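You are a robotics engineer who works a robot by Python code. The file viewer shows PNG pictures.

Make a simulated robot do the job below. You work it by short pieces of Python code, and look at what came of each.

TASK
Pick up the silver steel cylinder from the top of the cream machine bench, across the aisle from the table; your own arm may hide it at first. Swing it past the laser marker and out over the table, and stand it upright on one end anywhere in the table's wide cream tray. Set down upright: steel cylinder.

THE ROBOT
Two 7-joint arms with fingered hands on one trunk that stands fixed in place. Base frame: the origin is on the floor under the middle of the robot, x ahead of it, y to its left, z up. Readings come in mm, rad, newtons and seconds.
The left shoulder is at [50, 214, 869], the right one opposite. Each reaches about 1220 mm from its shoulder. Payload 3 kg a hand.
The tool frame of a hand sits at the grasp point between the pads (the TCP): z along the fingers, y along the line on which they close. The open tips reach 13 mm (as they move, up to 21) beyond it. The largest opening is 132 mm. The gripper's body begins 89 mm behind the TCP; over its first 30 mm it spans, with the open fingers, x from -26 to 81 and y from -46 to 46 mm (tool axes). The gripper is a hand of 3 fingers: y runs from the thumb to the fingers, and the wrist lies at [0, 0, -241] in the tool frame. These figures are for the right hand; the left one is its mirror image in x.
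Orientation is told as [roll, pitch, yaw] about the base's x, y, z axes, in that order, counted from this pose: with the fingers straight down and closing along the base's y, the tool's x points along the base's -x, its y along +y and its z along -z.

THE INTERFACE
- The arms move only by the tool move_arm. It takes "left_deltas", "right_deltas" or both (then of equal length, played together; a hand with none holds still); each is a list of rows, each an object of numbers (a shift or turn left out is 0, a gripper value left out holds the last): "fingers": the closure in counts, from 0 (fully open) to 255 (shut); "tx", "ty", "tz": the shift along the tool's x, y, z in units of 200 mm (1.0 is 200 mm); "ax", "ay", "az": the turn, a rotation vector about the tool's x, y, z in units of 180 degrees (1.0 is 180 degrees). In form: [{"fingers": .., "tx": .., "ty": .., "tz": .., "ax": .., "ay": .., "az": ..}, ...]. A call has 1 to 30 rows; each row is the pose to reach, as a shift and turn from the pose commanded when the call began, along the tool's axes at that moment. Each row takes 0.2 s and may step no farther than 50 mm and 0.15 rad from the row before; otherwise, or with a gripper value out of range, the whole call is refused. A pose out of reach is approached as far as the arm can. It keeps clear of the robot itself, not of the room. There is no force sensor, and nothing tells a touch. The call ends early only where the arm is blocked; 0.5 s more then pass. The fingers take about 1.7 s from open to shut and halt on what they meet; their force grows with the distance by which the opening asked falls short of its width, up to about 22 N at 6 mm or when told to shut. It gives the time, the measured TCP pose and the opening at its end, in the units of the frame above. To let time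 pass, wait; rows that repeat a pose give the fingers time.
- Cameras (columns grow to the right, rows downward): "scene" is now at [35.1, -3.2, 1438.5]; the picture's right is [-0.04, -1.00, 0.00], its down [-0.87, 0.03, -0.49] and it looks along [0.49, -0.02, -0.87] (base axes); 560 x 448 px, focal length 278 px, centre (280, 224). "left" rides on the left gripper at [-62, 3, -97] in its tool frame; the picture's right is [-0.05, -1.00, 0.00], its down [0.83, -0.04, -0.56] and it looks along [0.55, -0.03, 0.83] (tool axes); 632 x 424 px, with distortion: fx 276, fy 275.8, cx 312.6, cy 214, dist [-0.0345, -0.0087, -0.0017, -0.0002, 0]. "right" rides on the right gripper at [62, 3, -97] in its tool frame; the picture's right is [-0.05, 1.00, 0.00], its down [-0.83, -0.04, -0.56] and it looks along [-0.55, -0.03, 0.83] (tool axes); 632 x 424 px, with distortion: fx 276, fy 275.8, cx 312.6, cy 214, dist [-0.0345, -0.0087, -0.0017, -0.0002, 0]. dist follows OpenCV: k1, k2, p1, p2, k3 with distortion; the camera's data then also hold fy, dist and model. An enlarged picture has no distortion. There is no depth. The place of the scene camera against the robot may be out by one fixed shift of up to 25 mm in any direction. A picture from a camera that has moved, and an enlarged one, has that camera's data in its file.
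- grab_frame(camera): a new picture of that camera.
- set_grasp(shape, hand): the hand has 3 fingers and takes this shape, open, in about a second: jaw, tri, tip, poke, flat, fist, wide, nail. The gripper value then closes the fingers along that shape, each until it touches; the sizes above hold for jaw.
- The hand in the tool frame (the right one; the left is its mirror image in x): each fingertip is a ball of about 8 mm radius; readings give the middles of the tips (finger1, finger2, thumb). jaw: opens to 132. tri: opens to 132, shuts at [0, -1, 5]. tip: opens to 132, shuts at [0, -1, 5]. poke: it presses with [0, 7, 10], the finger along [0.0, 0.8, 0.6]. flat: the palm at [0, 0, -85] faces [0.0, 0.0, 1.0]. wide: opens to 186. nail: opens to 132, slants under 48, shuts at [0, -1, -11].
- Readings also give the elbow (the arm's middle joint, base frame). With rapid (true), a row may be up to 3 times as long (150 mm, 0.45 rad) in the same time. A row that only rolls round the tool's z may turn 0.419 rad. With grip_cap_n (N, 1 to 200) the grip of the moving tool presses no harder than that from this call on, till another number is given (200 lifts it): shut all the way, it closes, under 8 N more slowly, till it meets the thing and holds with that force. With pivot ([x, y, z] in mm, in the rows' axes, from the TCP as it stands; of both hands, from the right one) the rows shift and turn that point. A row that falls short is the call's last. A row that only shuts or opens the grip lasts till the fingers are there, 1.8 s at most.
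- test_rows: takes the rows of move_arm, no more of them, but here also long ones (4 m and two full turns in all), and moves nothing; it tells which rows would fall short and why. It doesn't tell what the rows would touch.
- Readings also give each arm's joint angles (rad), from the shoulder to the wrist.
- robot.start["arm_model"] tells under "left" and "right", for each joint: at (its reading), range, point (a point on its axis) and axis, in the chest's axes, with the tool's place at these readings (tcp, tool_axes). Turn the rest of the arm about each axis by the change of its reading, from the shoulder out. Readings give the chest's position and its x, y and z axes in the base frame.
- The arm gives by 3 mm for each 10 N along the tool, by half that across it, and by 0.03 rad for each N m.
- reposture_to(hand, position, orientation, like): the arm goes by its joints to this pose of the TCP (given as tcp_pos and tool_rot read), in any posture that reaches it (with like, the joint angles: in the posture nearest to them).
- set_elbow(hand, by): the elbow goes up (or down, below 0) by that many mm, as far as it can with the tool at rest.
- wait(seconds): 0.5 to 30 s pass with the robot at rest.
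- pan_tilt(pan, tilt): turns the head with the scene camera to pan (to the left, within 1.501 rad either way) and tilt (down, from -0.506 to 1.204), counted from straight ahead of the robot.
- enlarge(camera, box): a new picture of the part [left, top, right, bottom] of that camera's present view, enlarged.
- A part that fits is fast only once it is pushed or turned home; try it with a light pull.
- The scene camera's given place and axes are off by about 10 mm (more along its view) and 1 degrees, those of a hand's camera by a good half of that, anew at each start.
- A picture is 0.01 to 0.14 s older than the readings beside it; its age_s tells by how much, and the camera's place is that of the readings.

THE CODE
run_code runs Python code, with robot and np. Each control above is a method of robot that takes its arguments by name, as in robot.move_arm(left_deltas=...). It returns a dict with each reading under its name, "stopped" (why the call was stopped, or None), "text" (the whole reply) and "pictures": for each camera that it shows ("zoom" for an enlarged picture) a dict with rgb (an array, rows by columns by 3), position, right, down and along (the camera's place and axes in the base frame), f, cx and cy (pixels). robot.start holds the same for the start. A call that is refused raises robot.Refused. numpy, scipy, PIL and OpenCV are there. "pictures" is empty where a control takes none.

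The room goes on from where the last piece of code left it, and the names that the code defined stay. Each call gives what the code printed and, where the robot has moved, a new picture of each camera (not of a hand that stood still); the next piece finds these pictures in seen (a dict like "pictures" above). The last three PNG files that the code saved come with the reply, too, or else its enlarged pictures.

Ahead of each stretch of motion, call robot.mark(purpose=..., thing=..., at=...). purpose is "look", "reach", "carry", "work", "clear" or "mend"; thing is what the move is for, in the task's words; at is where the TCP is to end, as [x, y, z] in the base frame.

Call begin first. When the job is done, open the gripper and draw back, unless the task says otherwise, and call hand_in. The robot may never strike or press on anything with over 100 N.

Request:
begin()

```text
The code runs in /workdir/runs/start0.
time_s: 0.0
left_tcp_pos: [249.0, 561.1, 919.9]
left_tool_rot: [0.001, -0.003, 0.0]
left_grip_width: 131.5
left_shape: jaw
left_fingertips: [[-12.1, 74.2, 4.5], [12.7, 74.5, 4.8], [0.6, -75.2, 3.4]]
left_joint angles: [1.019, 0.049, 0.075, 0.546, -0.204, 0.274, 0.668]
left_elbow: [148.4, 428.6, 1394.2]
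right_tcp_pos: [691.4, -199.4, 854.4]
right_tool_rot: [0.0, 0.0, 0.12]
right_grip_width: 131.8
right_shape: jaw
right_fingertips: [[12.3, 73.6, 5.5], [-12.8, 74.4, 4.2], [-0.4, -74.7, 4.1]]
right_joint angles: [-0.305, 0.258, 0.241, 0.295, -0.372, 0.384, -1.58]
right_elbow: [480.9, -222.6, 1275.4]
chest position: [-0.3, -1.9, 954.6]
chest axes: [[1.0, 0.0, 0.0], [0.0, 1.0, 0.0], [0.0, 0.0, 1.0]]
head pan, tilt: [-0.037, 1.063]
at 0 s; pictures: scene, right, left
```

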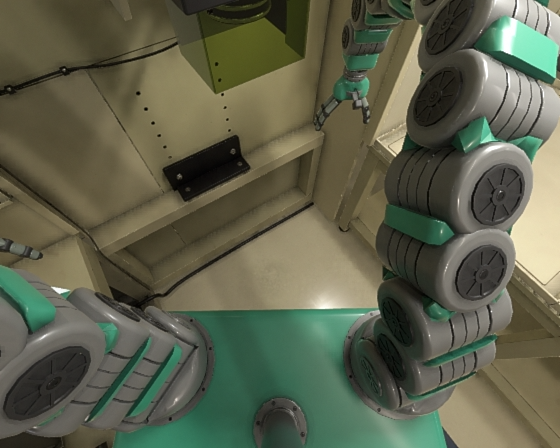

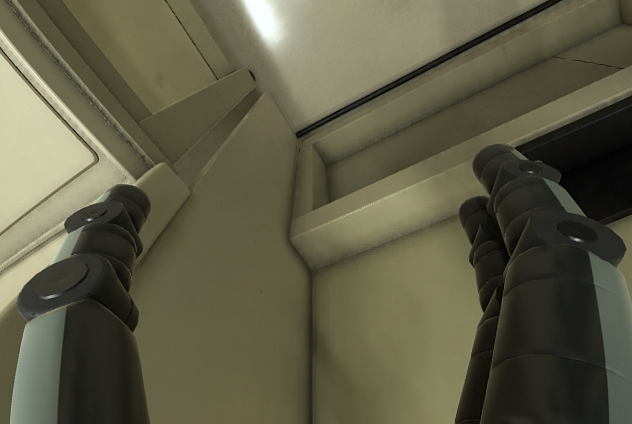

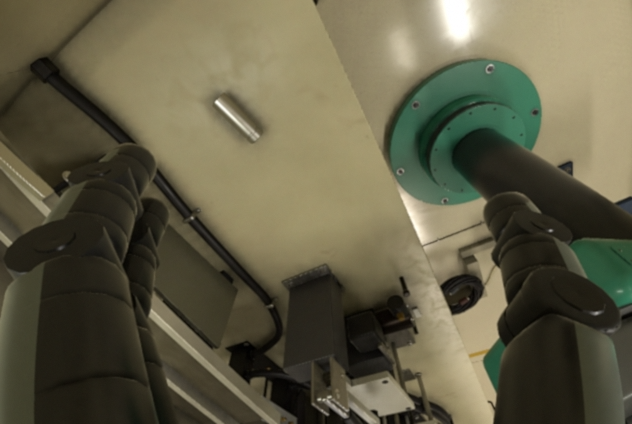

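```python
import pprint
s=robot.start
for k,v in s.items():
    if k=='pictures':
        for c,p in v.items():
            print(c,{kk:(vv if kk!='rgb' else vv.shape) for kk,vv in p.items()})
    elif k!='text':
        print(k); pprint.pprint(v,width=160,compact=True)
print([m for m in dir(robot) if not m.startswith('_')])
```

```text
stopped
None
time_s
0.0
left_tcp_pos
[249.0, 561.1, 919.9]
left_tool_rot
[0.001, -0.003, 0.0]
left_grip_width
131.5
left_shape
'jaw'
left_fingertips
[[-12.1, 74.2, 4.5], [12.7, 74.5, 4.8], [0.6, -75.2, 3.4]]
left_joint angles
[1.019, 0.049, 0.075, 0.546, -0.204, 0.274, 0.668]
left_elbow
[148.4, 428.6, 1394.2]
right_tcp_pos
[691.4, -199.4, 854.4]
right_tool_rot
[0.0, 0.0, 0.12]
right_grip_width
131.8
right_shape
'jaw'
right_fingertips
[[12.3, 73.6, 5.5], [-12.8, 74.4, 4.2], [-0.4, -74.7, 4.1]]
right_joint angles
[-0.305, 0.258, 0.241, 0.295, -0.372, 0.384, -1.58]
right_elbow
[480.9, -222.6, 1275.4]
chest position
[-0.3, -1.9, 954.6]
chest axes
[[1.0, 0.0, 0.0], [0.0, 1.0, 0.0], [0.0, 0.0, 1.0]]
head pan, tilt
[-0.037, 1.063]
scene {'position': array([  35.1,   -3.2, 1438.5]), 'right': array([-0.0375, -0.9993,  0.    ]), 'down': array([-0.8729,  0.0327, -0.4869]), 'along': array([ 0.4865, -0.0183, -0.8735]), 'f': 277.7, 'cx': 280.0, 'cy': 224.0, 'age_s': 0.041, 'rgb': (448, 560, 3)}
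right {'position': array([ 628.7, -203. ,  950.9]), 'right': array([-6.910e-02,  9.976e-01, -9.000e-04]), 'down': array([0.8293, 0.0579, 0.5558]), 'along': array([ 0.5546,  0.0377, -0.8313]), 'f': 276.0, 'cx': 312.6, 'cy': 214.0, 'fy': 275.8, 'dist': array([-0.0345, -0.0087, -0.0017, -0.0002,  0.    ]), 'model': 'radial', 'age_s': 0.031, 'rgb': (424, 632, 3)}
left {'position': array([ 312. ,  564.1, 1017.7]), 'right': array([ 5.300e-02, -9.986e-01, -3.000e-04]), 'down': array([-0.8301, -0.0441,  0.5559]), 'along': array([-0.5551, -0.0292, -0.8312]), 'f': 276.0, 'cx': 312.6, 'cy': 214.0, 'fy': 275.8, 'dist': array([-0.0345, -0.0087, -0.0017, -0.0002,  0.    ]), 'model': 'radial', 'age_s': 0.043, 'rgb': (424, 632, 3)}
arm_model
{'left': {'at': [1.01997, 0.04817, 0.07522, 0.54559, -0.20385, 0.27437, 0.66881],
          'axis': [[0.0, 0.0, 1.0], [-2.5561, 1.5704, 0.0], [-1.036, -1.6863, 0.2884], [-3.4149, 1.9965, -0.5935], [-0.4546, -0.5755, 0.6798],
                   [-2.354, 1.8597, 0.0002], [-0.0001, -0.0003, 1.0]],
          'point': [[50.0, 213.7, -85.0], [55.7, 223.1, 151.1], [62.3, 244.6, 300.8], [147.6, 432.3, 441.3], [182.0, 475.9, 389.8], [249.0, 560.7, 207.8],
                    [249.0, 560.7, 147.8]],
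          'range': [[-2.46091, 2.46091], [-0.41888, 0.64577], [-0.62832, 0.62832], [-0.29671, 0.64577], [-2.86234, 2.86234], [-0.68068, 0.68068],
                    [-3.00197, 3.00197]],
          'slides': [False, False, False, False, False, False, False],
          'tcp': [249.0, 560.8, -33.6],
          'tool_axes': [[-1.0, -0.0001, -0.0001], [-0.0001, 1.0, 0.0003], [0.0001, 0.0003, -1.0]]},
 'right': {'at': [-0.30596, 0.25813, 0.24086, 0.29583, -0.37141, 0.38362, -1.58005],
           'axis': [[0.0, 0.0, -1.0], [-0.9036, 2.8607, 0.0], [1.3635, 0.4307, -1.3984], [0.1682, 3.7703, 1.3253], [0.9073, 0.1028, -0.4077],
                    [-0.3378, 2.9809, 0.0], [-0.0001, 0.0, -1.0]],
           'point': [[50.0, -213.8, -85.0], [104.1, -196.7, 139.1], [209.1, -182.5, 245.9], [482.1, -222.1, 323.9], [550.9, -214.3, 293.0],
                     [690.7, -198.4, 141.6], [690.7, -198.4, 81.6]],
           'range': [[-2.46091, 2.46091], [-0.41888, 0.64577], [-0.62832, 0.62832], [-0.29671, 0.64577], [-2.86234, 2.86234], [-0.68068, 0.68068],
                     [-3.00197, 3.00197]],
           'slides': [False, False, False, False, False, False, False],
           'tcp': [690.7, -198.4, -99.8],
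           'tool_axes': [[-0.9926, -0.1218, 0.0001], [-0.1218, 0.9926, 0.0], [-0.0001, 0.0, -1.0]]}}
['Refused', 'start']
at 0 s; pictures: none, as the robot has not moved
```

```python
from PIL import Image
import cv2
def save(p,name,scale=2):
    im=Image.fromarray(p['rgb'].astype(np.uint8))
    im=im.resize((im.width*scale,im.height*scale),Image.LANCZOS); im.save(name)
P={}
P['s0']=robot.start['pictures']['scene'];P['l0']=robot.start['pictures']['left'];P['r0']=robot.start['pictures']['right']
robot.mark(purpose="look",thing="steel cylinder",at=[249,561,920])
r=robot.pan_tilt(pan=1.4,tilt=0.85)
print(r['text'])
print(r['pictures'].keys())
P['s1']=robot.grab_frame(camera='scene')['pictures']['scene']
save(P['s1'],'s1.png')
```

```text
time_s: 2.0
left_tcp_pos: [249.1, 561.1, 919.9]
left_tool_rot: [0.001, -0.003, 0.0]
left_grip_width: 131.5
left_shape: jaw
left_fingertips: [[-12.1, 74.2, 4.5], [12.7, 74.5, 4.8], [0.6, -75.2, 3.4]]
left_joint angles: [1.019, 0.049, 0.075, 0.546, -0.204, 0.274, 0.668]
left_elbow: [148.4, 428.6, 1394.2]
right_tcp_pos: [691.4, -199.5, 854.4]
right_tool_rot: [0.0, 0.0, 0.12]
right_grip_width: 131.8
right_shape: jaw
right_fingertips: [[12.3, 73.6, 5.5], [-12.8, 74.4, 4.2], [-0.4, -74.7, 4.1]]
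right_joint angles: [-0.305, 0.258, 0.241, 0.295, -0.372, 0.384, -1.58]
right_elbow: [480.9, -222.6, 1275.4]
chest position: [-0.3, -1.9, 954.6]
chest axes: [[1.0, 0.0, 0.0], [0.0, 1.0, 0.0], [0.0, 0.0, 1.0]]
head pan, tilt: [1.4, 0.848]
dict_keys([])
at 2 s; pictures: scene, s1.png
```

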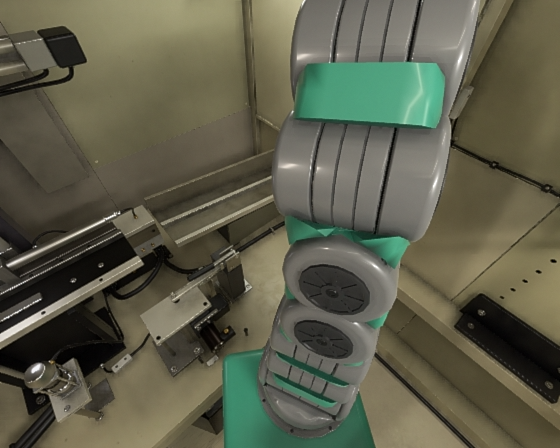

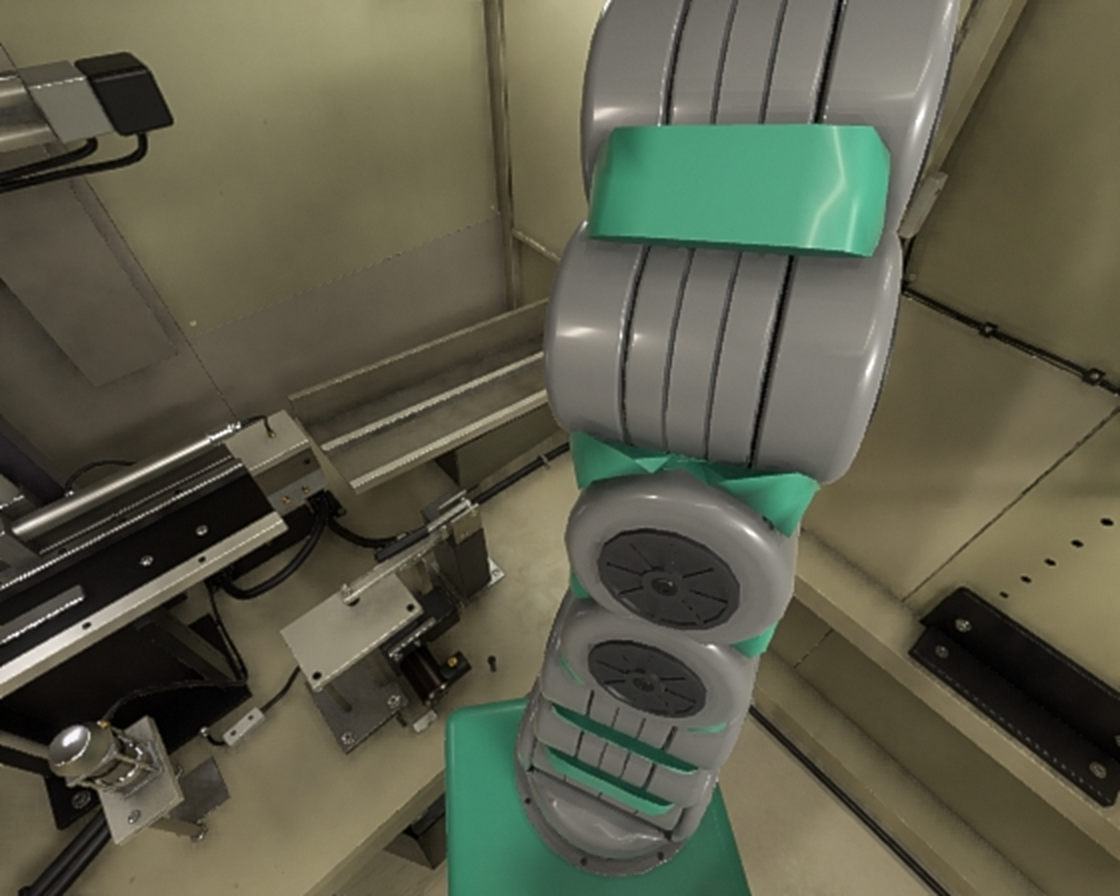

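```python
robot.mark(purpose="look",thing="laser marker and cream tray",at=[249,561,920])
r=robot.pan_tilt(pan=0.0,tilt=0.45)
P['s2']=robot.grab_frame(camera='scene')['pictures']['scene']
save(P['s2'],'s2.png')
r=robot.pan_tilt(pan=-1.2,tilt=0.8)
P['s3']=robot.grab_frame(camera='scene')['pictures']['scene']
save(P['s3'],'s3.png')
```

```text
at 6 s; pictures: scene, s2.png, s3.png
```

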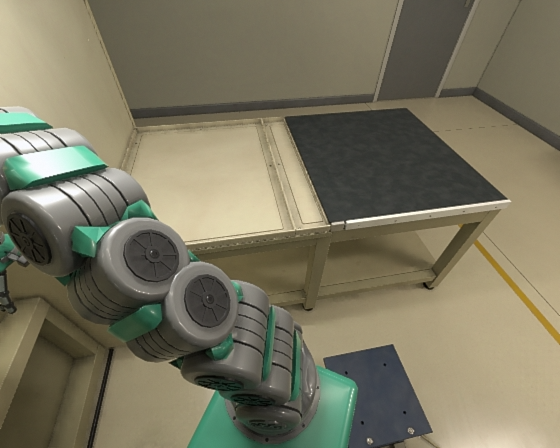

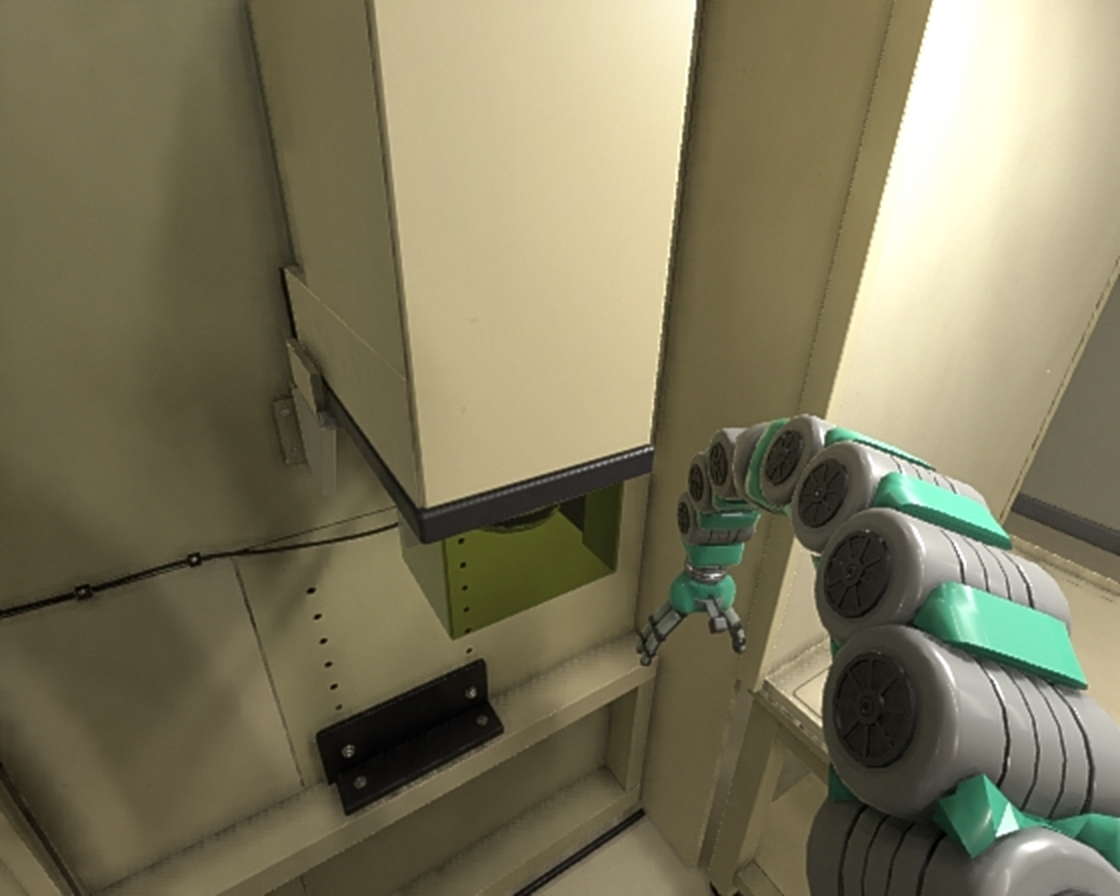

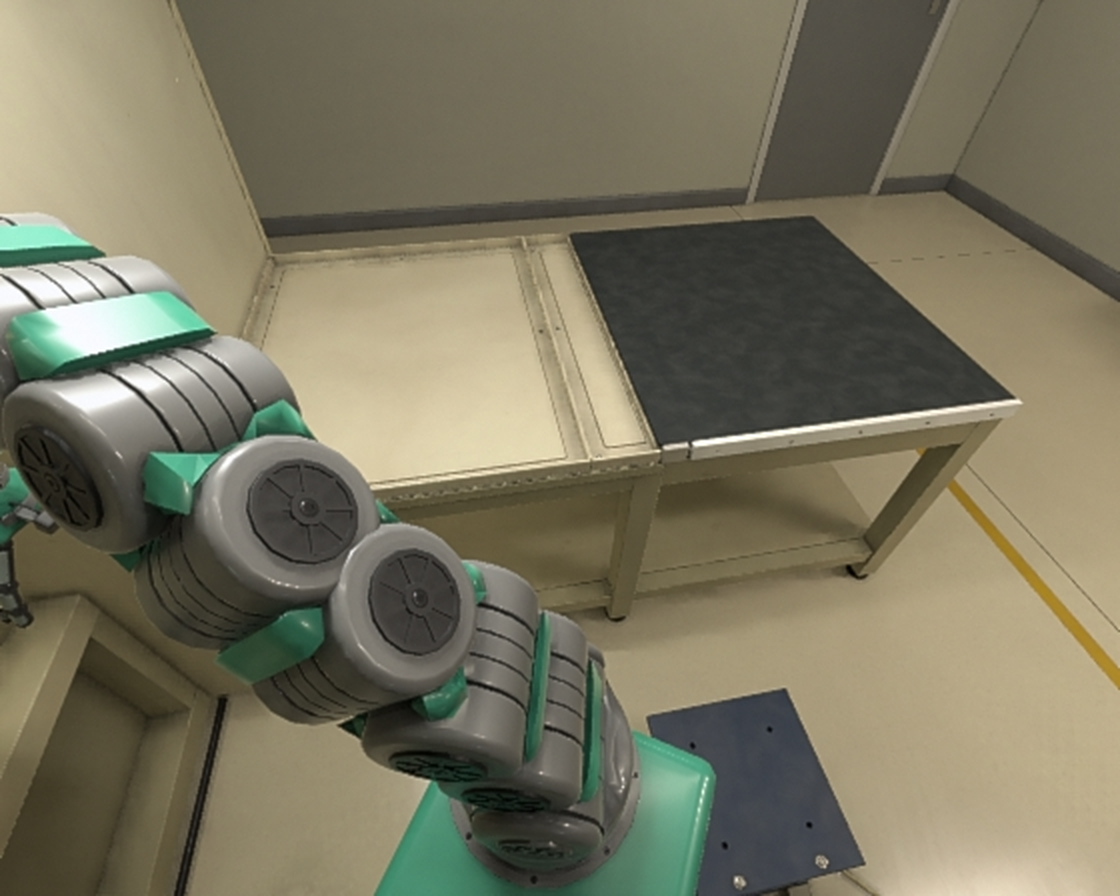

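```python
r=robot.enlarge(camera='left',box=[180,70,300,165]); P['lz0']=r['pictures']['zoom']
print({k:(v if k!='rgb' else v.shape) for k,v in P['lz0'].items()})
save(P['lz0'],'a.png',1)
P['l1']=robot.grab_frame(camera='left')['pictures']['left']; save(P['l1'],'b.png',2)
P['r1']=robot.grab_frame(camera='right')['pictures']['right']; save(P['r1'],'c.png',2)
for k in ['s0','s1','s2','s3']:
    print(k,{kk:(v if kk!='rgb' else v.shape) for kk,v in P[k].items()})
```

```text
{'position': array([ 312. ,  564.1, 1017.8]), 'right': array([ 5.310e-02, -9.986e-01, -5.000e-04]), 'down': array([-0.8301, -0.0443,  0.5558]), 'along': array([-0.555 , -0.0291, -0.8313]), 'f': 1192.4, 'cx': 634.9, 'cy': 633.2, 'age_s': 0.028, 'rgb': (421, 632, 3)}
s0 {'position': array([  35.1,   -3.2, 1438.5]), 'right': array([-0.0375, -0.9993,  0.    ]), 'down': array([-0.8729,  0.0327, -0.4869]), 'along': array([ 0.4865, -0.0183, -0.8735]), 'f': 277.7, 'cx': 280.0, 'cy': 224.0, 'age_s': 0.041, 'rgb': (448, 560, 3)}
s1 {'position': array([ -32.2,  103.2, 1458.8]), 'right': array([ 0.9855, -0.1699,  0.    ]), 'down': array([-0.1275, -0.7397, -0.6607]), 'along': array([ 0.1123,  0.6511, -0.7506]), 'f': 277.7, 'cx': 280.0, 'cy': 224.0, 'age_s': 0.033, 'rgb': (448, 560, 3)}
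s2 {'position': array([7.8000e+01, 2.0000e-01, 1.5058e+03]), 'right': array([ 0.0018, -1.    ,  0.    ]), 'down': array([-4.354e-01, -8.000e-04, -9.003e-01]), 'along': array([ 0.9003,  0.0016, -0.4354]), 'f': 277.7, 'cx': 280.0, 'cy': 224.0, 'age_s': 0.028, 'rgb': (448, 560, 3)}
s3 {'position': array([ -10.7, -101.3, 1464.2]), 'right': array([-0.9322, -0.362 ,  0.    ]), 'down': array([-0.2593,  0.6676, -0.6979]), 'along': array([ 0.2527, -0.6506, -0.7162]), 'f': 277.7, 'cx': 280.0, 'cy': 224.0, 'age_s': 0.027, 'rgb': (448, 560, 3)}
at 6 s; pictures: a.png, b.png, c.png
```

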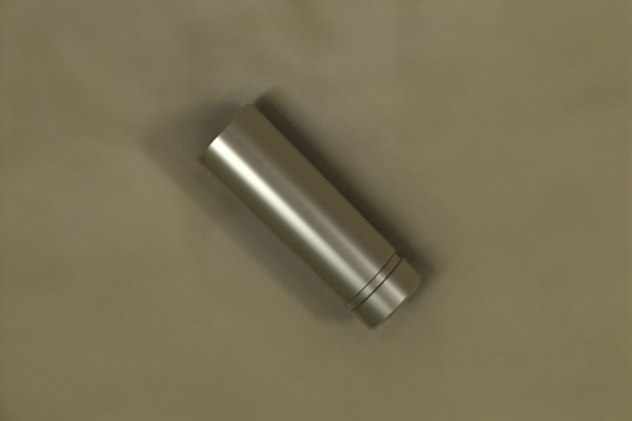

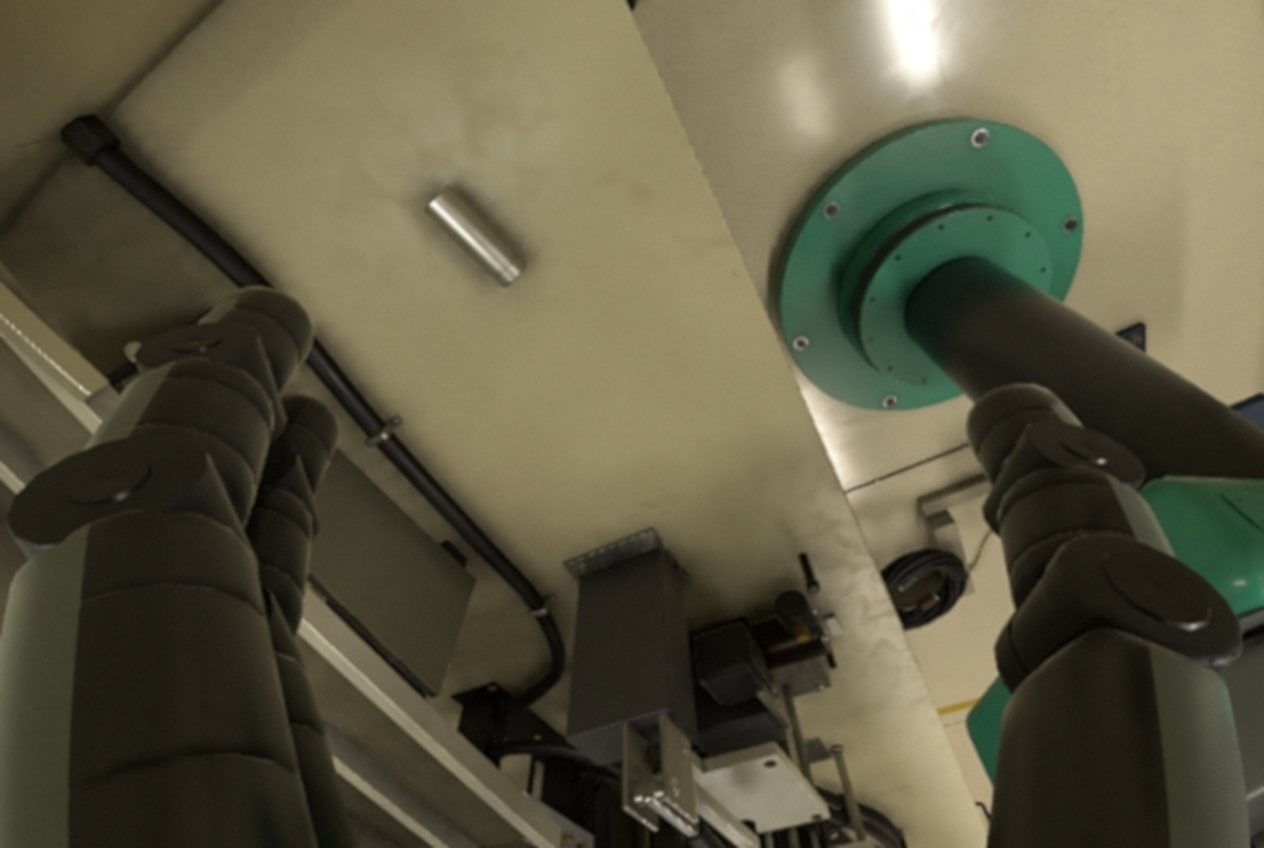

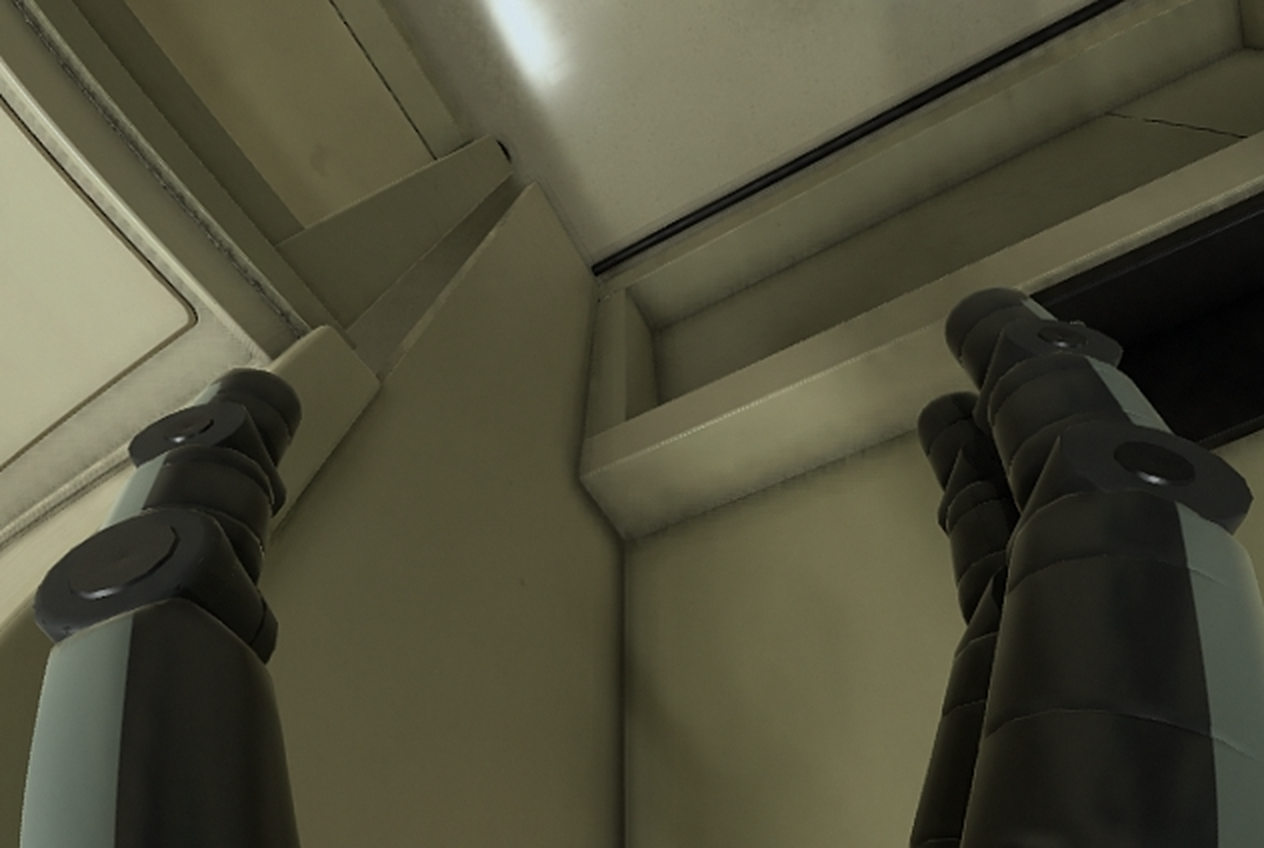

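```python
def ray(p,u,v):
    fx=p['f'];fy=p.get('fy',fx)
    if 'dist' in p and p['dist'] is not None:
        K=np.array([[fx,0,p['cx']],[0,fy,p['cy']],[0,0,1.]])
        x,y=cv2.undistortPoints(np.array([[[u,v]]],float),K,np.array(p['dist'],float))[0,0]
    else:
        x=(u-p['cx'])/fx;y=(v-p['cy'])/fy
    d=x*np.array(p['right'])+y*np.array(p['down'])+np.array(p['along'])
    return np.array(p['position'],float),d/np.linalg.norm(d)
def proj(p,X):
    X=np.atleast_2d(X)-np.array(p['position'])
    c=np.stack([X@p['right'],X@p['down'],X@p['along']],1)
    x=c[:,0]/c[:,2];y=c[:,1]/c[:,2]
    if 'dist' in p and p['dist'] is not None:
        k1,k2,p1,p2,k3=p['dist'];r2=x*x+y*y;f=1+k1*r2+k2*r2*r2+k3*r2**3
        x,y=x*f+2*p1*x*y+p2*(r2+2*x*x),y*f+p1*(r2+2*y*y)+2*p2*x*y
    return np.stack([x*p['f']+p['cx'],y*p.get('fy',p['f'])+p['cy']],1)
def tri(*obs):
    A=np.zeros((3,3));b=np.zeros(3);R=[]
    for p,u,v in obs:
        o,d=ray(p,u,v);M=np.eye(3)-np.outer(d,d);A+=M;b+=M@o;R.append((o,M))
    X=np.linalg.solve(A,b)
    return X.round(1),[round(float(np.linalg.norm(M@(X-o))),1) for o,M in R]
def onz(p,u,v,z):
    o,d=ray(p,u,v);return (o+d*(z-o[2])/d[2]).round(1)
def crop(p,box,name,scale=5):
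    im=Image.fromarray(p['rgb'].astype(np.uint8)).crop(box)
    im.resize((im.width*scale,im.height*scale),Image.BICUBIC).save(name)
print('bolt',tri((P['s1'],246,334),(P['l1'],402,278)))
print('plate hole',tri((P['s1'],205.5,303.5),(P['l1'],385,381.5)))
print('post base',tri((P['s1'],252,287),(P['l1'],326.5,265)))
print('laser near corner',tri((P['s2'],211,270),(P['s0'],187,14)))
print('green near corner',tri((P['s2'],227,319),(P['s0'],216,92)))
print('green right corner',tri((P['s2'],308,286),(P['s0'],306,58)))
print('bracket bolt',tri((P['s2'],174,375),(P['s0'],180,176),(P['s1'],481,313)))
print('bracket bolt2',tri((P['s2'],180,391),(P['s0'],186,189),(P['s1'],470.5,326)))
print('bracket bolt3',tri((P['s2'],236,346),(P['s0'],233,151)))
print('tray corner',tri((P['s2'],381,343),(P['s0'],372,146),(P['r1'],136,183)))
print('leg foot',tri((P['s0'],344,229),(P['r1'],252,75)))
print('floor corner',tri((P['s0'],313,203),(P['r1'],297,135),(P['s2'],320,406),(P['s3'],111,348)))
print('rail corner',tri((P['s0'],325,135),(P['r1'],290,238),(P['s2'],329,333),(P['s3'],49,304)))
crop(P['s1'],(130,220,290,390),'a.png',6)
crop(P['l1'],(250,240,460,424),'b.png',5)
crop(P['s0'],(290,90,450,270),'c.png',5)
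```

```text
bolt (array([-69. , 388.5, 665.6]), [14.1, 14.1])
plate hole (array([-157.3,  429. ,  808.3]), [9.9, 9.9])
post base (array([-39.5, 530.6, 667.5]), [12.7, 12.7])
laser near corner (array([ 393.5,   91.2, 1282.7]), [4.2, 4.2])
green near corner (array([ 420. ,   83.8, 1167.2]), [3.9, 3.9])
green right corner (array([ 504. ,  -58.5, 1167.4]), [6.0, 6.0])
bracket bolt (array([801.6, 408.8, 480.2]), [16.0, 20.2, 28.1])
bracket bolt2 (array([761.6, 383.1, 441. ]), [12.9, 17.5, 27.9])
bracket bolt3 (array([847.4, 165.2, 601.9]), [8.6, 8.6])
tray corner (array([ 756.5, -355.8,  716. ]), [11.0, 11.8, 8.1])
leg foot (array([ 741.5, -374.4,   91.8]), [7.3, 7.3])
floor corner (array([ 898.7, -229.7,  129. ]), [9.0, 4.8, 38.3, 43.0])
rail corner (array([ 942.3, -230. ,  565.9]), [12.2, 8.0, 22.1, 29.8])
at 6 s; pictures: a.png, b.png, c.png
```

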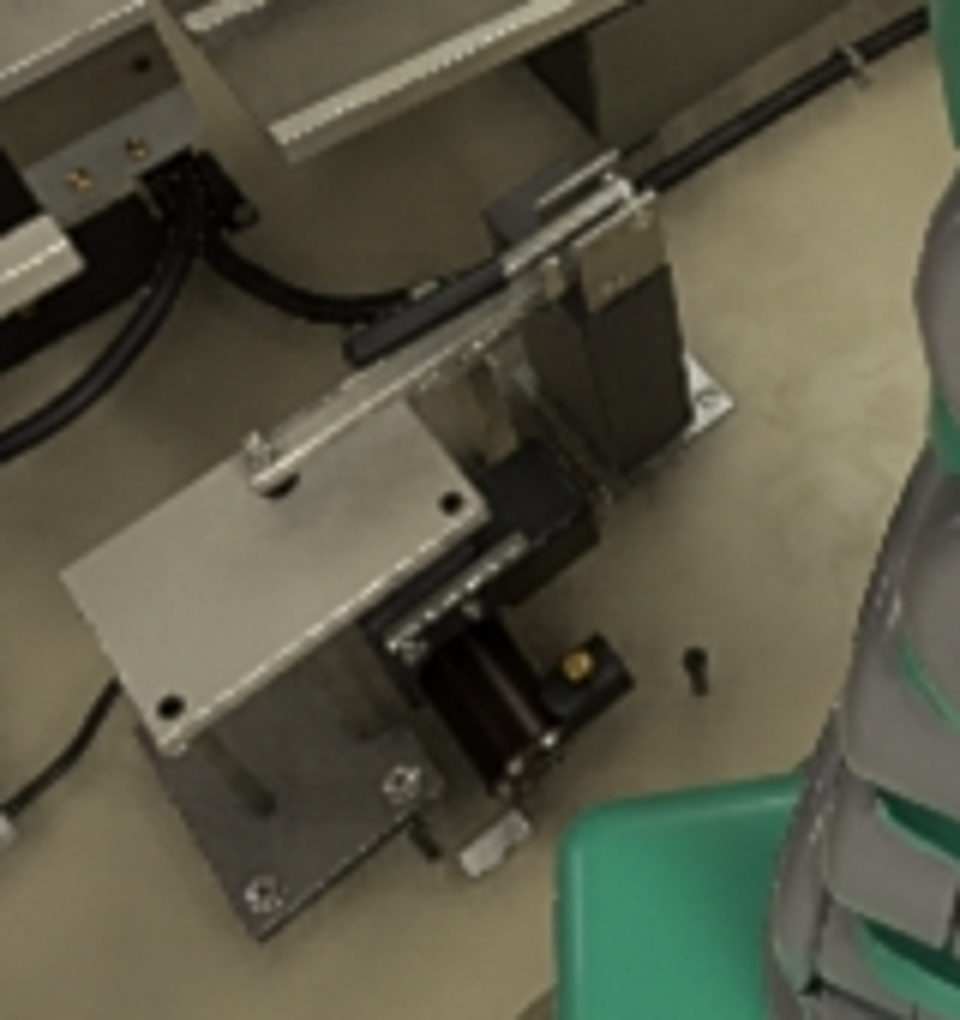

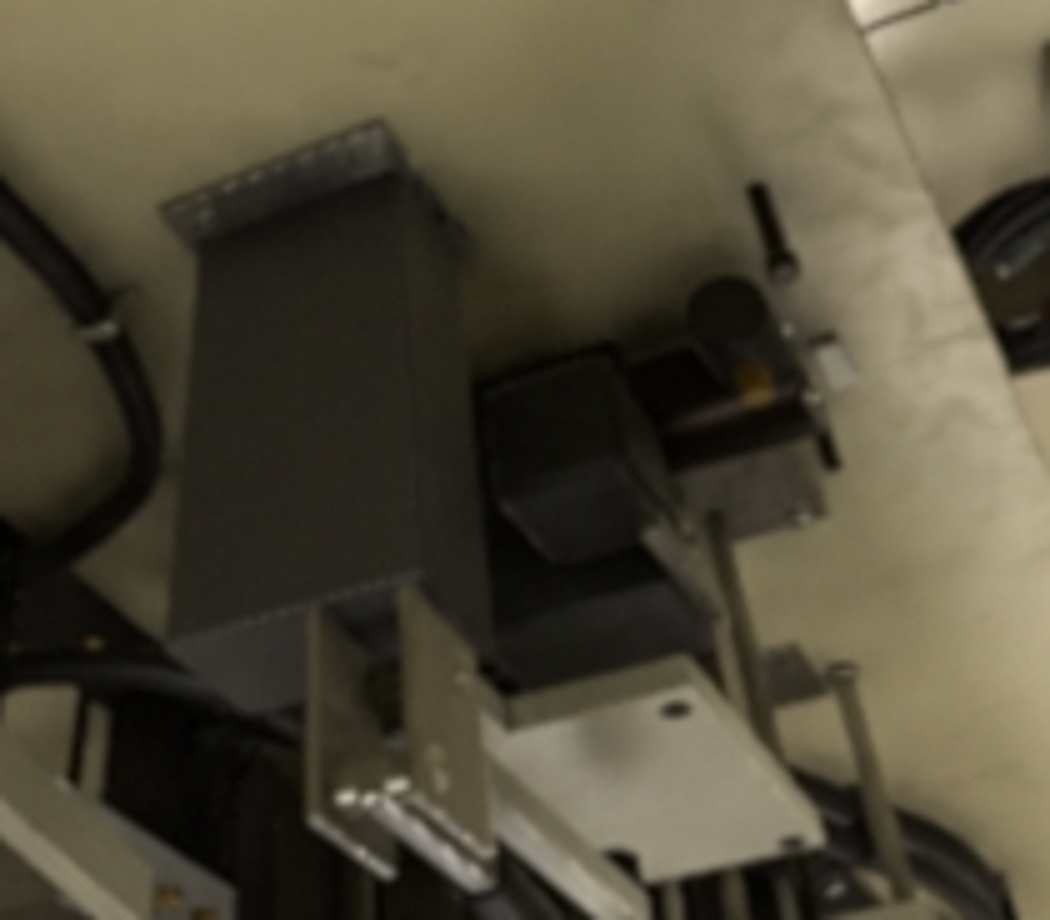

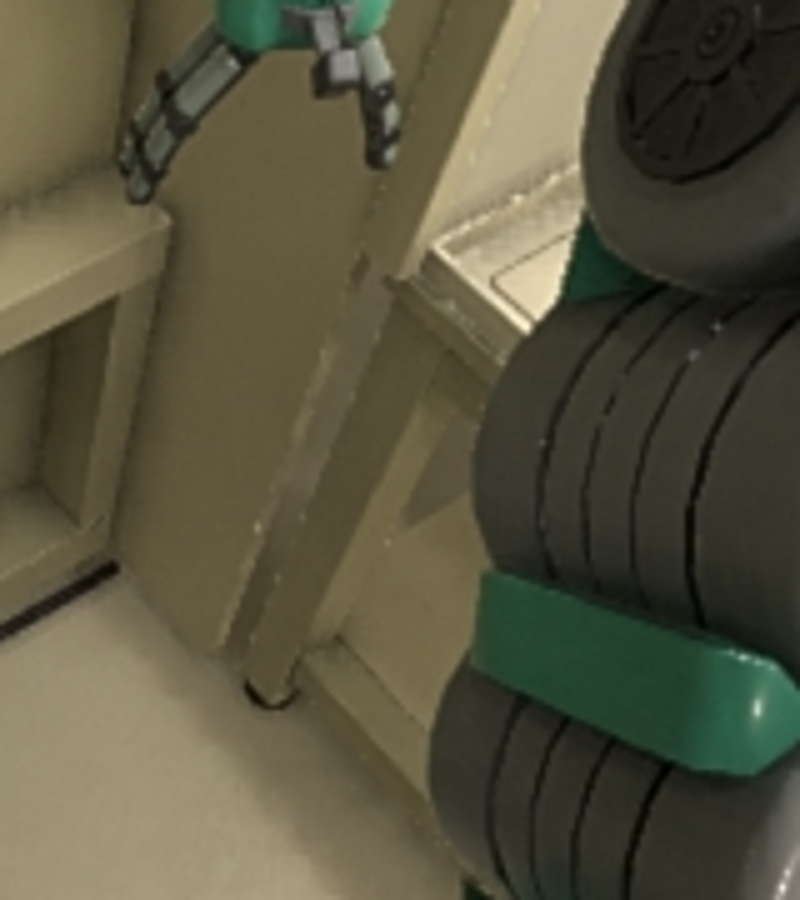

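```python
from scipy.spatial.transform import Rotation as Rot
from scipy.optimize import least_squares
AM=robot.start['arm_model']
CH=np.array([-0.3,-1.9,954.6])
def Rx(a):c,s=np.cos(a),np.sin(a);return np.array([[1,0,0],[0,c,-s],[0,s,c]])
def Ry(a):c,s=np.cos(a),np.sin(a);return np.array([[c,0,s],[0,1,0],[-s,0,c]])
def Rz(a):c,s=np.cos(a),np.sin(a);return np.array([[c,-s,0],[s,c,0],[0,0,1]])
def chain(q,L,side,sg):
    m=1 if side=='left' else -1
    p=np.array([50,213.75*m,-85.]);R=Rz(m*q[0]);pts=[p.copy()];ax=[R[:,2]*m];jp=[p.copy()];Rs=[R]
    def adv(l):
        nonlocal p
        p=p+R[:,2]*l;pts.append(p.copy());Rs.append(R)
    adv(85)
    R=R@Ry(q[1]);adv(L[0]);R=R@Ry(q[1]);adv(L[0]);R=R@Ry(q[1]);jp.append(p.copy());ax.append(3*R[:,1])
    adv(L[1]);R=R@Rx(-m*q[2]);adv(L[2]);R=R@Rx(-m*q[2]);jp.append(p.copy());ax.append(-2*m*R[:,0])
    adv(L[3])
    for i in range(3):
        R=R@Ry(q[3]);adv(L[4])
    R=R@Ry(q[3]);jp.append(p.copy());ax.append(4*R[:,1])
    adv(L[5]);R=R@Rz(-m*q[4]);jp.append(p.copy());ax.append(-m*R[:,2])
    adv(L[6]);R=R@Ry(q[5]);adv(L[7]);R=R@Ry(q[5]);adv(L[7]);R=R@Ry(q[5]);jp.append(p.copy());ax.append(3*R[:,1])
    adv(60);R=R@Rz(-m*q[6]);jp.append(p.copy());ax.append(-m*R[:,2])
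    adv(181.4)
    return np.array(pts),np.array(jp),np.array(ax),R,Rs
L0=np.array([75.8,75,75,75,75,75,75,75.])
for side in ['left','right']:
    pts,jp,ax,R,_=chain(AM[side]['at'],L0,side,1)
    print(side);print(np.hstack([ax,AM[side]['axis']]).round(3));print(np.hstack([jp,AM[side]['point']]).round(1));print(R.T.round(3),AM[side]['tool_axes'])
```

```text
left
[[ 0.000e+00  0.000e+00  1.000e+00  0.000e+00  0.000e+00  1.000e+00]
 [-2.556e+00  1.570e+00  0.000e+00 -2.556e+00  1.570e+00  0.000e+00]
 [-1.036e+00 -1.686e+00  2.880e-01 -1.036e+00 -1.686e+00  2.880e-01]
 [-3.415e+00  1.996e+00 -5.930e-01 -3.415e+00  1.996e+00 -5.940e-01]
 [-4.550e-01 -5.760e-01  6.800e-01 -4.550e-01 -5.760e-01  6.800e-01]
 [-2.354e+00  1.860e+00  1.000e-03 -2.354e+00  1.860e+00  0.000e+00]
 [-0.000e+00 -0.000e+00  1.000e+00 -0.000e+00 -0.000e+00  1.000e+00]]
[[ 50.  213.8 -85.   50.  213.7 -85. ]
 [ 55.7 223.1 151.2  55.7 223.1 151.1]
 [ 62.2 244.4 299.4  62.3 244.6 300.8]
 [146.6 430.1 438.6 147.6 432.3 441.3]
 [180.7 473.3 387.6 182.  475.9 389.8]
 [251.7 563.2 200.4 249.  560.7 207.8]
 [251.7 563.2 140.4 249.  560.7 147.8]]
[[ 0. -1. -0.]
 [-1. -0. -0.]
 [ 0.  0. -1.]] [[-1.0, -0.0001, -0.0001], [-0.0001, 1.0, 0.0003], [0.0001, 0.0003, -1.0]]
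right
[[-0.    -0.    -1.     0.     0.    -1.   ]
 [-0.904  2.861  0.    -0.904  2.861  0.   ]
 [ 1.363  0.431 -1.399  1.364  0.431 -1.398]
 [ 0.168  3.771  1.325  0.168  3.77   1.325]
 [ 0.907  0.103 -0.408  0.907  0.103 -0.408]
 [-0.339  2.981 -0.    -0.338  2.981  0.   ]
 [-0.    -0.    -1.    -0.     0.    -1.   ]]
[[  50.  -213.8  -85.    50.  -213.8  -85. ]
 [ 104.1 -196.7  139.2  104.1 -196.7  139.1]
 [ 208.1 -182.6  244.9  209.1 -182.5  245.9]
 [ 478.4 -221.7  322.1  482.1 -222.1  323.9]
 [ 546.4 -214.   291.5  550.9 -214.3  293. ]
 [ 694.1 -197.3  137.3  690.7 -198.4  141.6]
 [ 694.  -197.3   77.3  690.7 -198.4   81.6]]
[[ 0.122 -0.993  0.   ]
 [-0.993 -0.122  0.   ]
 [-0.    -0.    -1.   ]] [[-0.9926, -0.1218, 0.0001], [-0.1218, 0.9926, 0.0], [-0.0001, 0.0, -1.0]]
at 6 s; pictures: none, as the robot has not moved
```

```python
np.set_printoptions(suppress=True,linewidth=160)
def res(L):
    return np.concatenate([(chain(AM[s]['at'],L,s,1)[1]-AM[s]['point']).ravel() for s in ['left','right']]+[1e-3*(L-75)])
f=least_squares(res,L0);LL=f.x;print(LL.round(2),np.abs(f.fun).max())
def fk(q,side):
    pts,jp,ax,R,Rs=chain(q,LL,side,1)
    return pts[-1]+CH,R@Rz(np.pi/2),pts+CH,jp+CH
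for s in ['left','right']:
    p,R,pts,jp=fk(robot.start[s+'_joint angles'],s);print(p,robot.start[s+'_tcp_pos']);print(pts.round(0))
P['s3a']=robot.enlarge(camera='scene',box=[100,100,360,290])['pictures']['zoom'];save(P['s3a'],'a.png',2)
P['s3b']=robot.enlarge(camera='scene',box=[0,220,140,390])['pictures']['zoom'];save(P['s3b'],'b.png',2)
P['r1a']=robot.enlarge(camera='right',box=[0,30,330,260])['pictures']['zoom'];save(P['r1a'],'c.png',2)
```

```text
[75.78 75.45 76.02 75.72 75.76 75.8  65.69 75.61] 0.1123949410169871
[248.68335796 558.20667515 919.7228539 ] [249.0, 561.1, 919.9]
[[  50.  212.  870.]
 [  50.  212.  955.]
 [  52.  215. 1030.]
 [  56.  221. 1106.]
 [  61.  231. 1180.]
 [  62.  243. 1255.]
 [  58.  258. 1329.]
 [  75.  305. 1387.]
 [ 109.  368. 1411.]
 [ 148.  431. 1395.]
 [ 182.  474. 1343.]
 [ 212.  512. 1299.]
 [ 237.  543. 1234.]
 [ 249.  559. 1161.]
 [ 249.  559. 1101.]
 [ 249.  558.  920.]]
[ 691.36445077 -201.60417112  855.86070875] [691.4, -199.4, 854.4]
[[  50. -216.  870.]
 [  50. -216.  955.]
 [  68. -210. 1028.]
 [ 104. -199. 1094.]
 [ 154. -183. 1148.]
 [ 209. -185. 1201.]
 [ 264. -204. 1249.]
 [ 332. -218. 1279.]
 [ 407. -225. 1289.]
 [ 482. -225. 1279.]
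 [ 551. -217. 1248.]
 [ 610. -210. 1222.]
 [ 663. -205. 1167.]
 [ 691. -201. 1097.]
 [ 691. -201. 1037.]
 [ 691. -202.  856.]]
at 6 s; pictures: a.png, b.png, c.png
```

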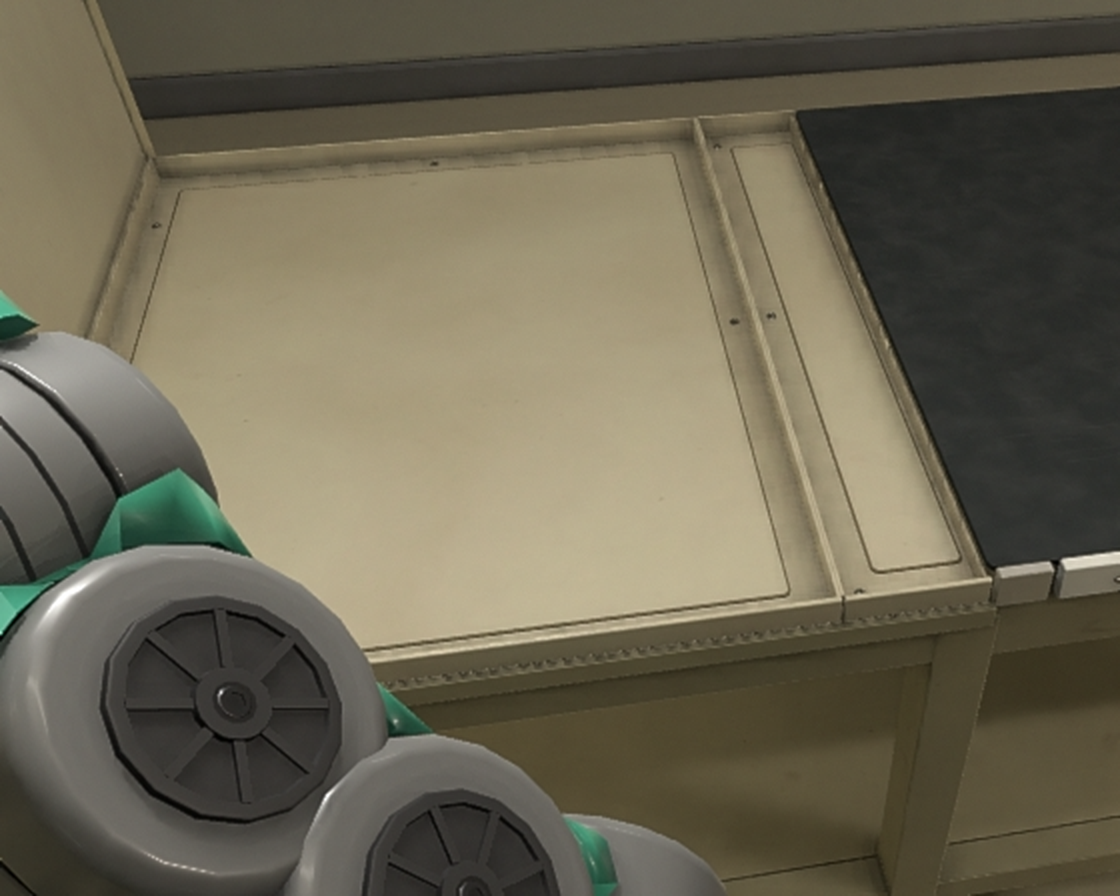

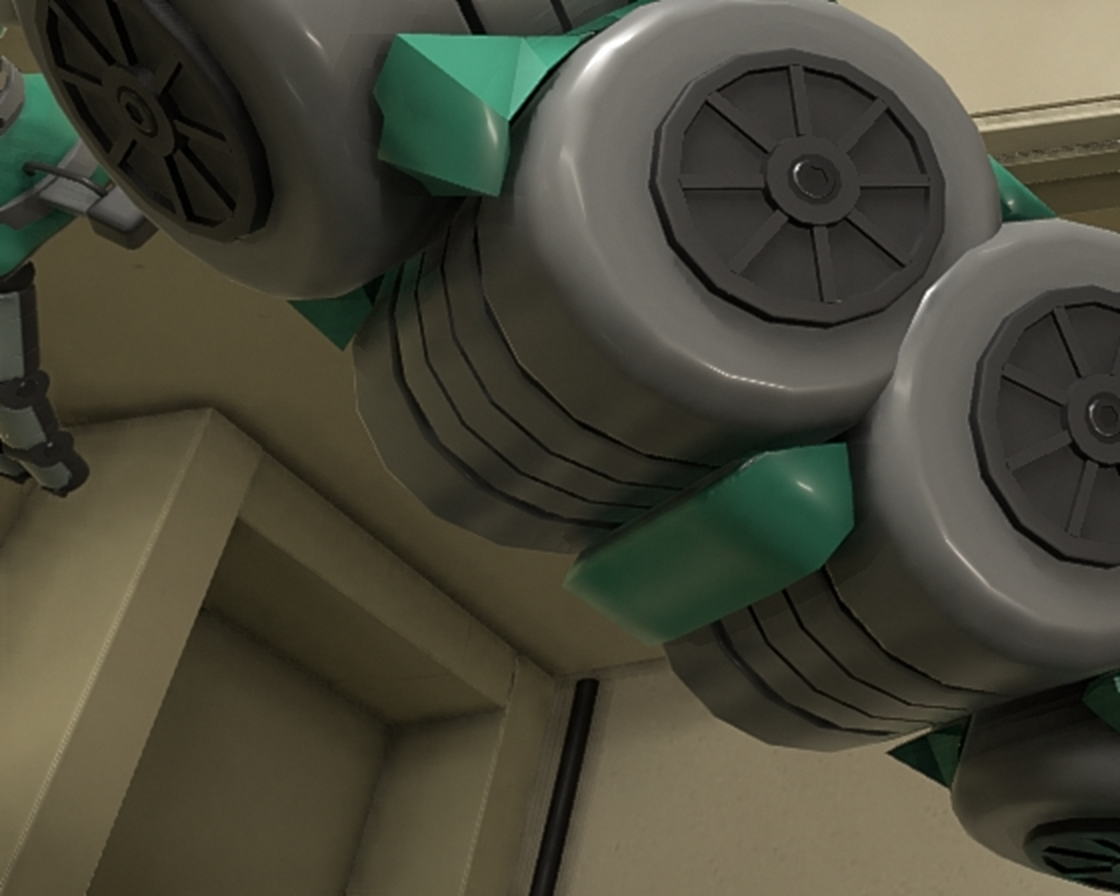

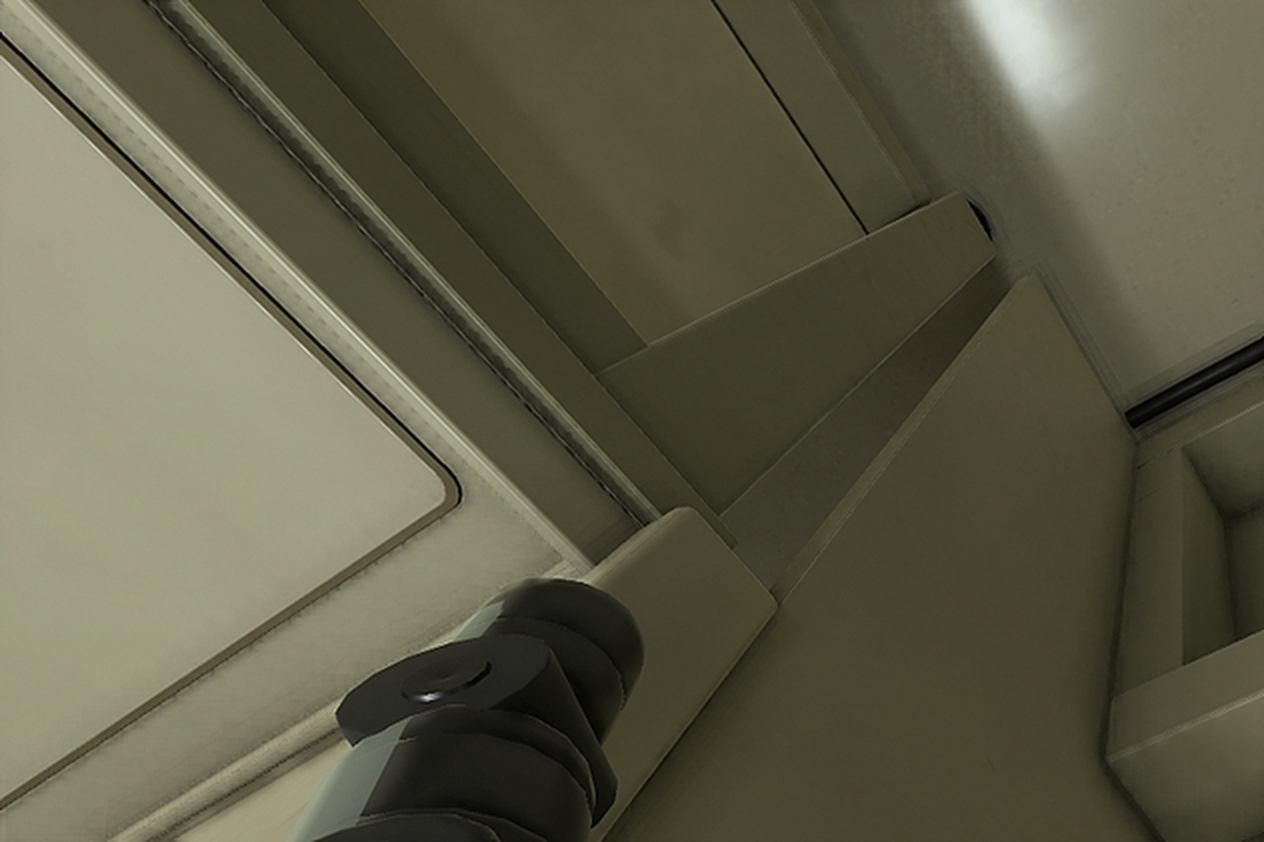

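```python
CH=np.array([0,0,954.3])
def rotm(rpy):
    return Rot.from_euler('xyz',rpy).as_matrix()@np.diag([-1,1,-1.])
def torpy(R):
    return Rot.from_matrix(R@np.diag([-1,1,-1.])).as_euler('xyz')
def tips(st,s):
    R=rotm(st[s+'_tool_rot']);return np.array(st[s+'_fingertips'])@R.T+st[s+'_tcp_pos']
def overlay(p,X,box,name,scale=5,col=(255,0,0)):
    im=np.array(Image.fromarray(p['rgb'].astype(np.uint8)).crop(box).resize(((box[2]-box[0])*scale,(box[3]-box[1])*scale),Image.BICUBIC))
    for u,v in proj(p,X):
        if abs(u)<5000 and abs(v)<5000: cv2.circle(im,(int((u-box[0])*scale),int((v-box[1])*scale)),3,col,-1)
    Image.fromarray(im).save(name)
st0=robot.start
print(tips(st0,'right'),tips(st0,'left'))
for k in ['s0','s2','s3']:print(k,proj(P[k],np.vstack([tips(st0,'right'),tips(st0,'left')])).round(1))
overlay(P['s0'],tips(st0,'right'),(150,0,420,260),'a.png',4)
overlay(P['s2'],tips(st0,'right'),(140,200,430,448),'b.png',4)
overlay(P['s0'],tips(st0,'left'),(0,40,260,320),'c.png',4)
```

```text
[[ 670.37763532 -127.80174455  848.9       ]
 [ 695.20136232 -124.00272124  850.2       ]
 [ 700.73962534 -273.51492022  850.3       ]] [[261.11322292 635.3044629  915.5105221 ]
 [236.31423362 635.60476275 915.13642371]
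 [248.41042828 485.9034376  916.42301735]]
s0 [[313.8 132.8]
 [311.8 126.6]
 [360.8 124. ]
 [-43.4 263.1]
 [-50.1 275.1]
 [ 29.6 266.3]]
s2 [[ 323.8  337.1]
 [ 321.4  330.2]
 [ 370.3  328.8]
 [-136.8  520.3]
 [-160.1  544.4]
 [ -48.1  532.3]]
s3 [[     4.4    327.6]
 [    -5.1    325.1]
 [    51.9    273. ]
 [  8496.4 -12482.2]
 [  6086.6  -9251.7]
 [ -1384.5   2816. ]]
at 6 s; pictures: a.png, b.png, c.png
```

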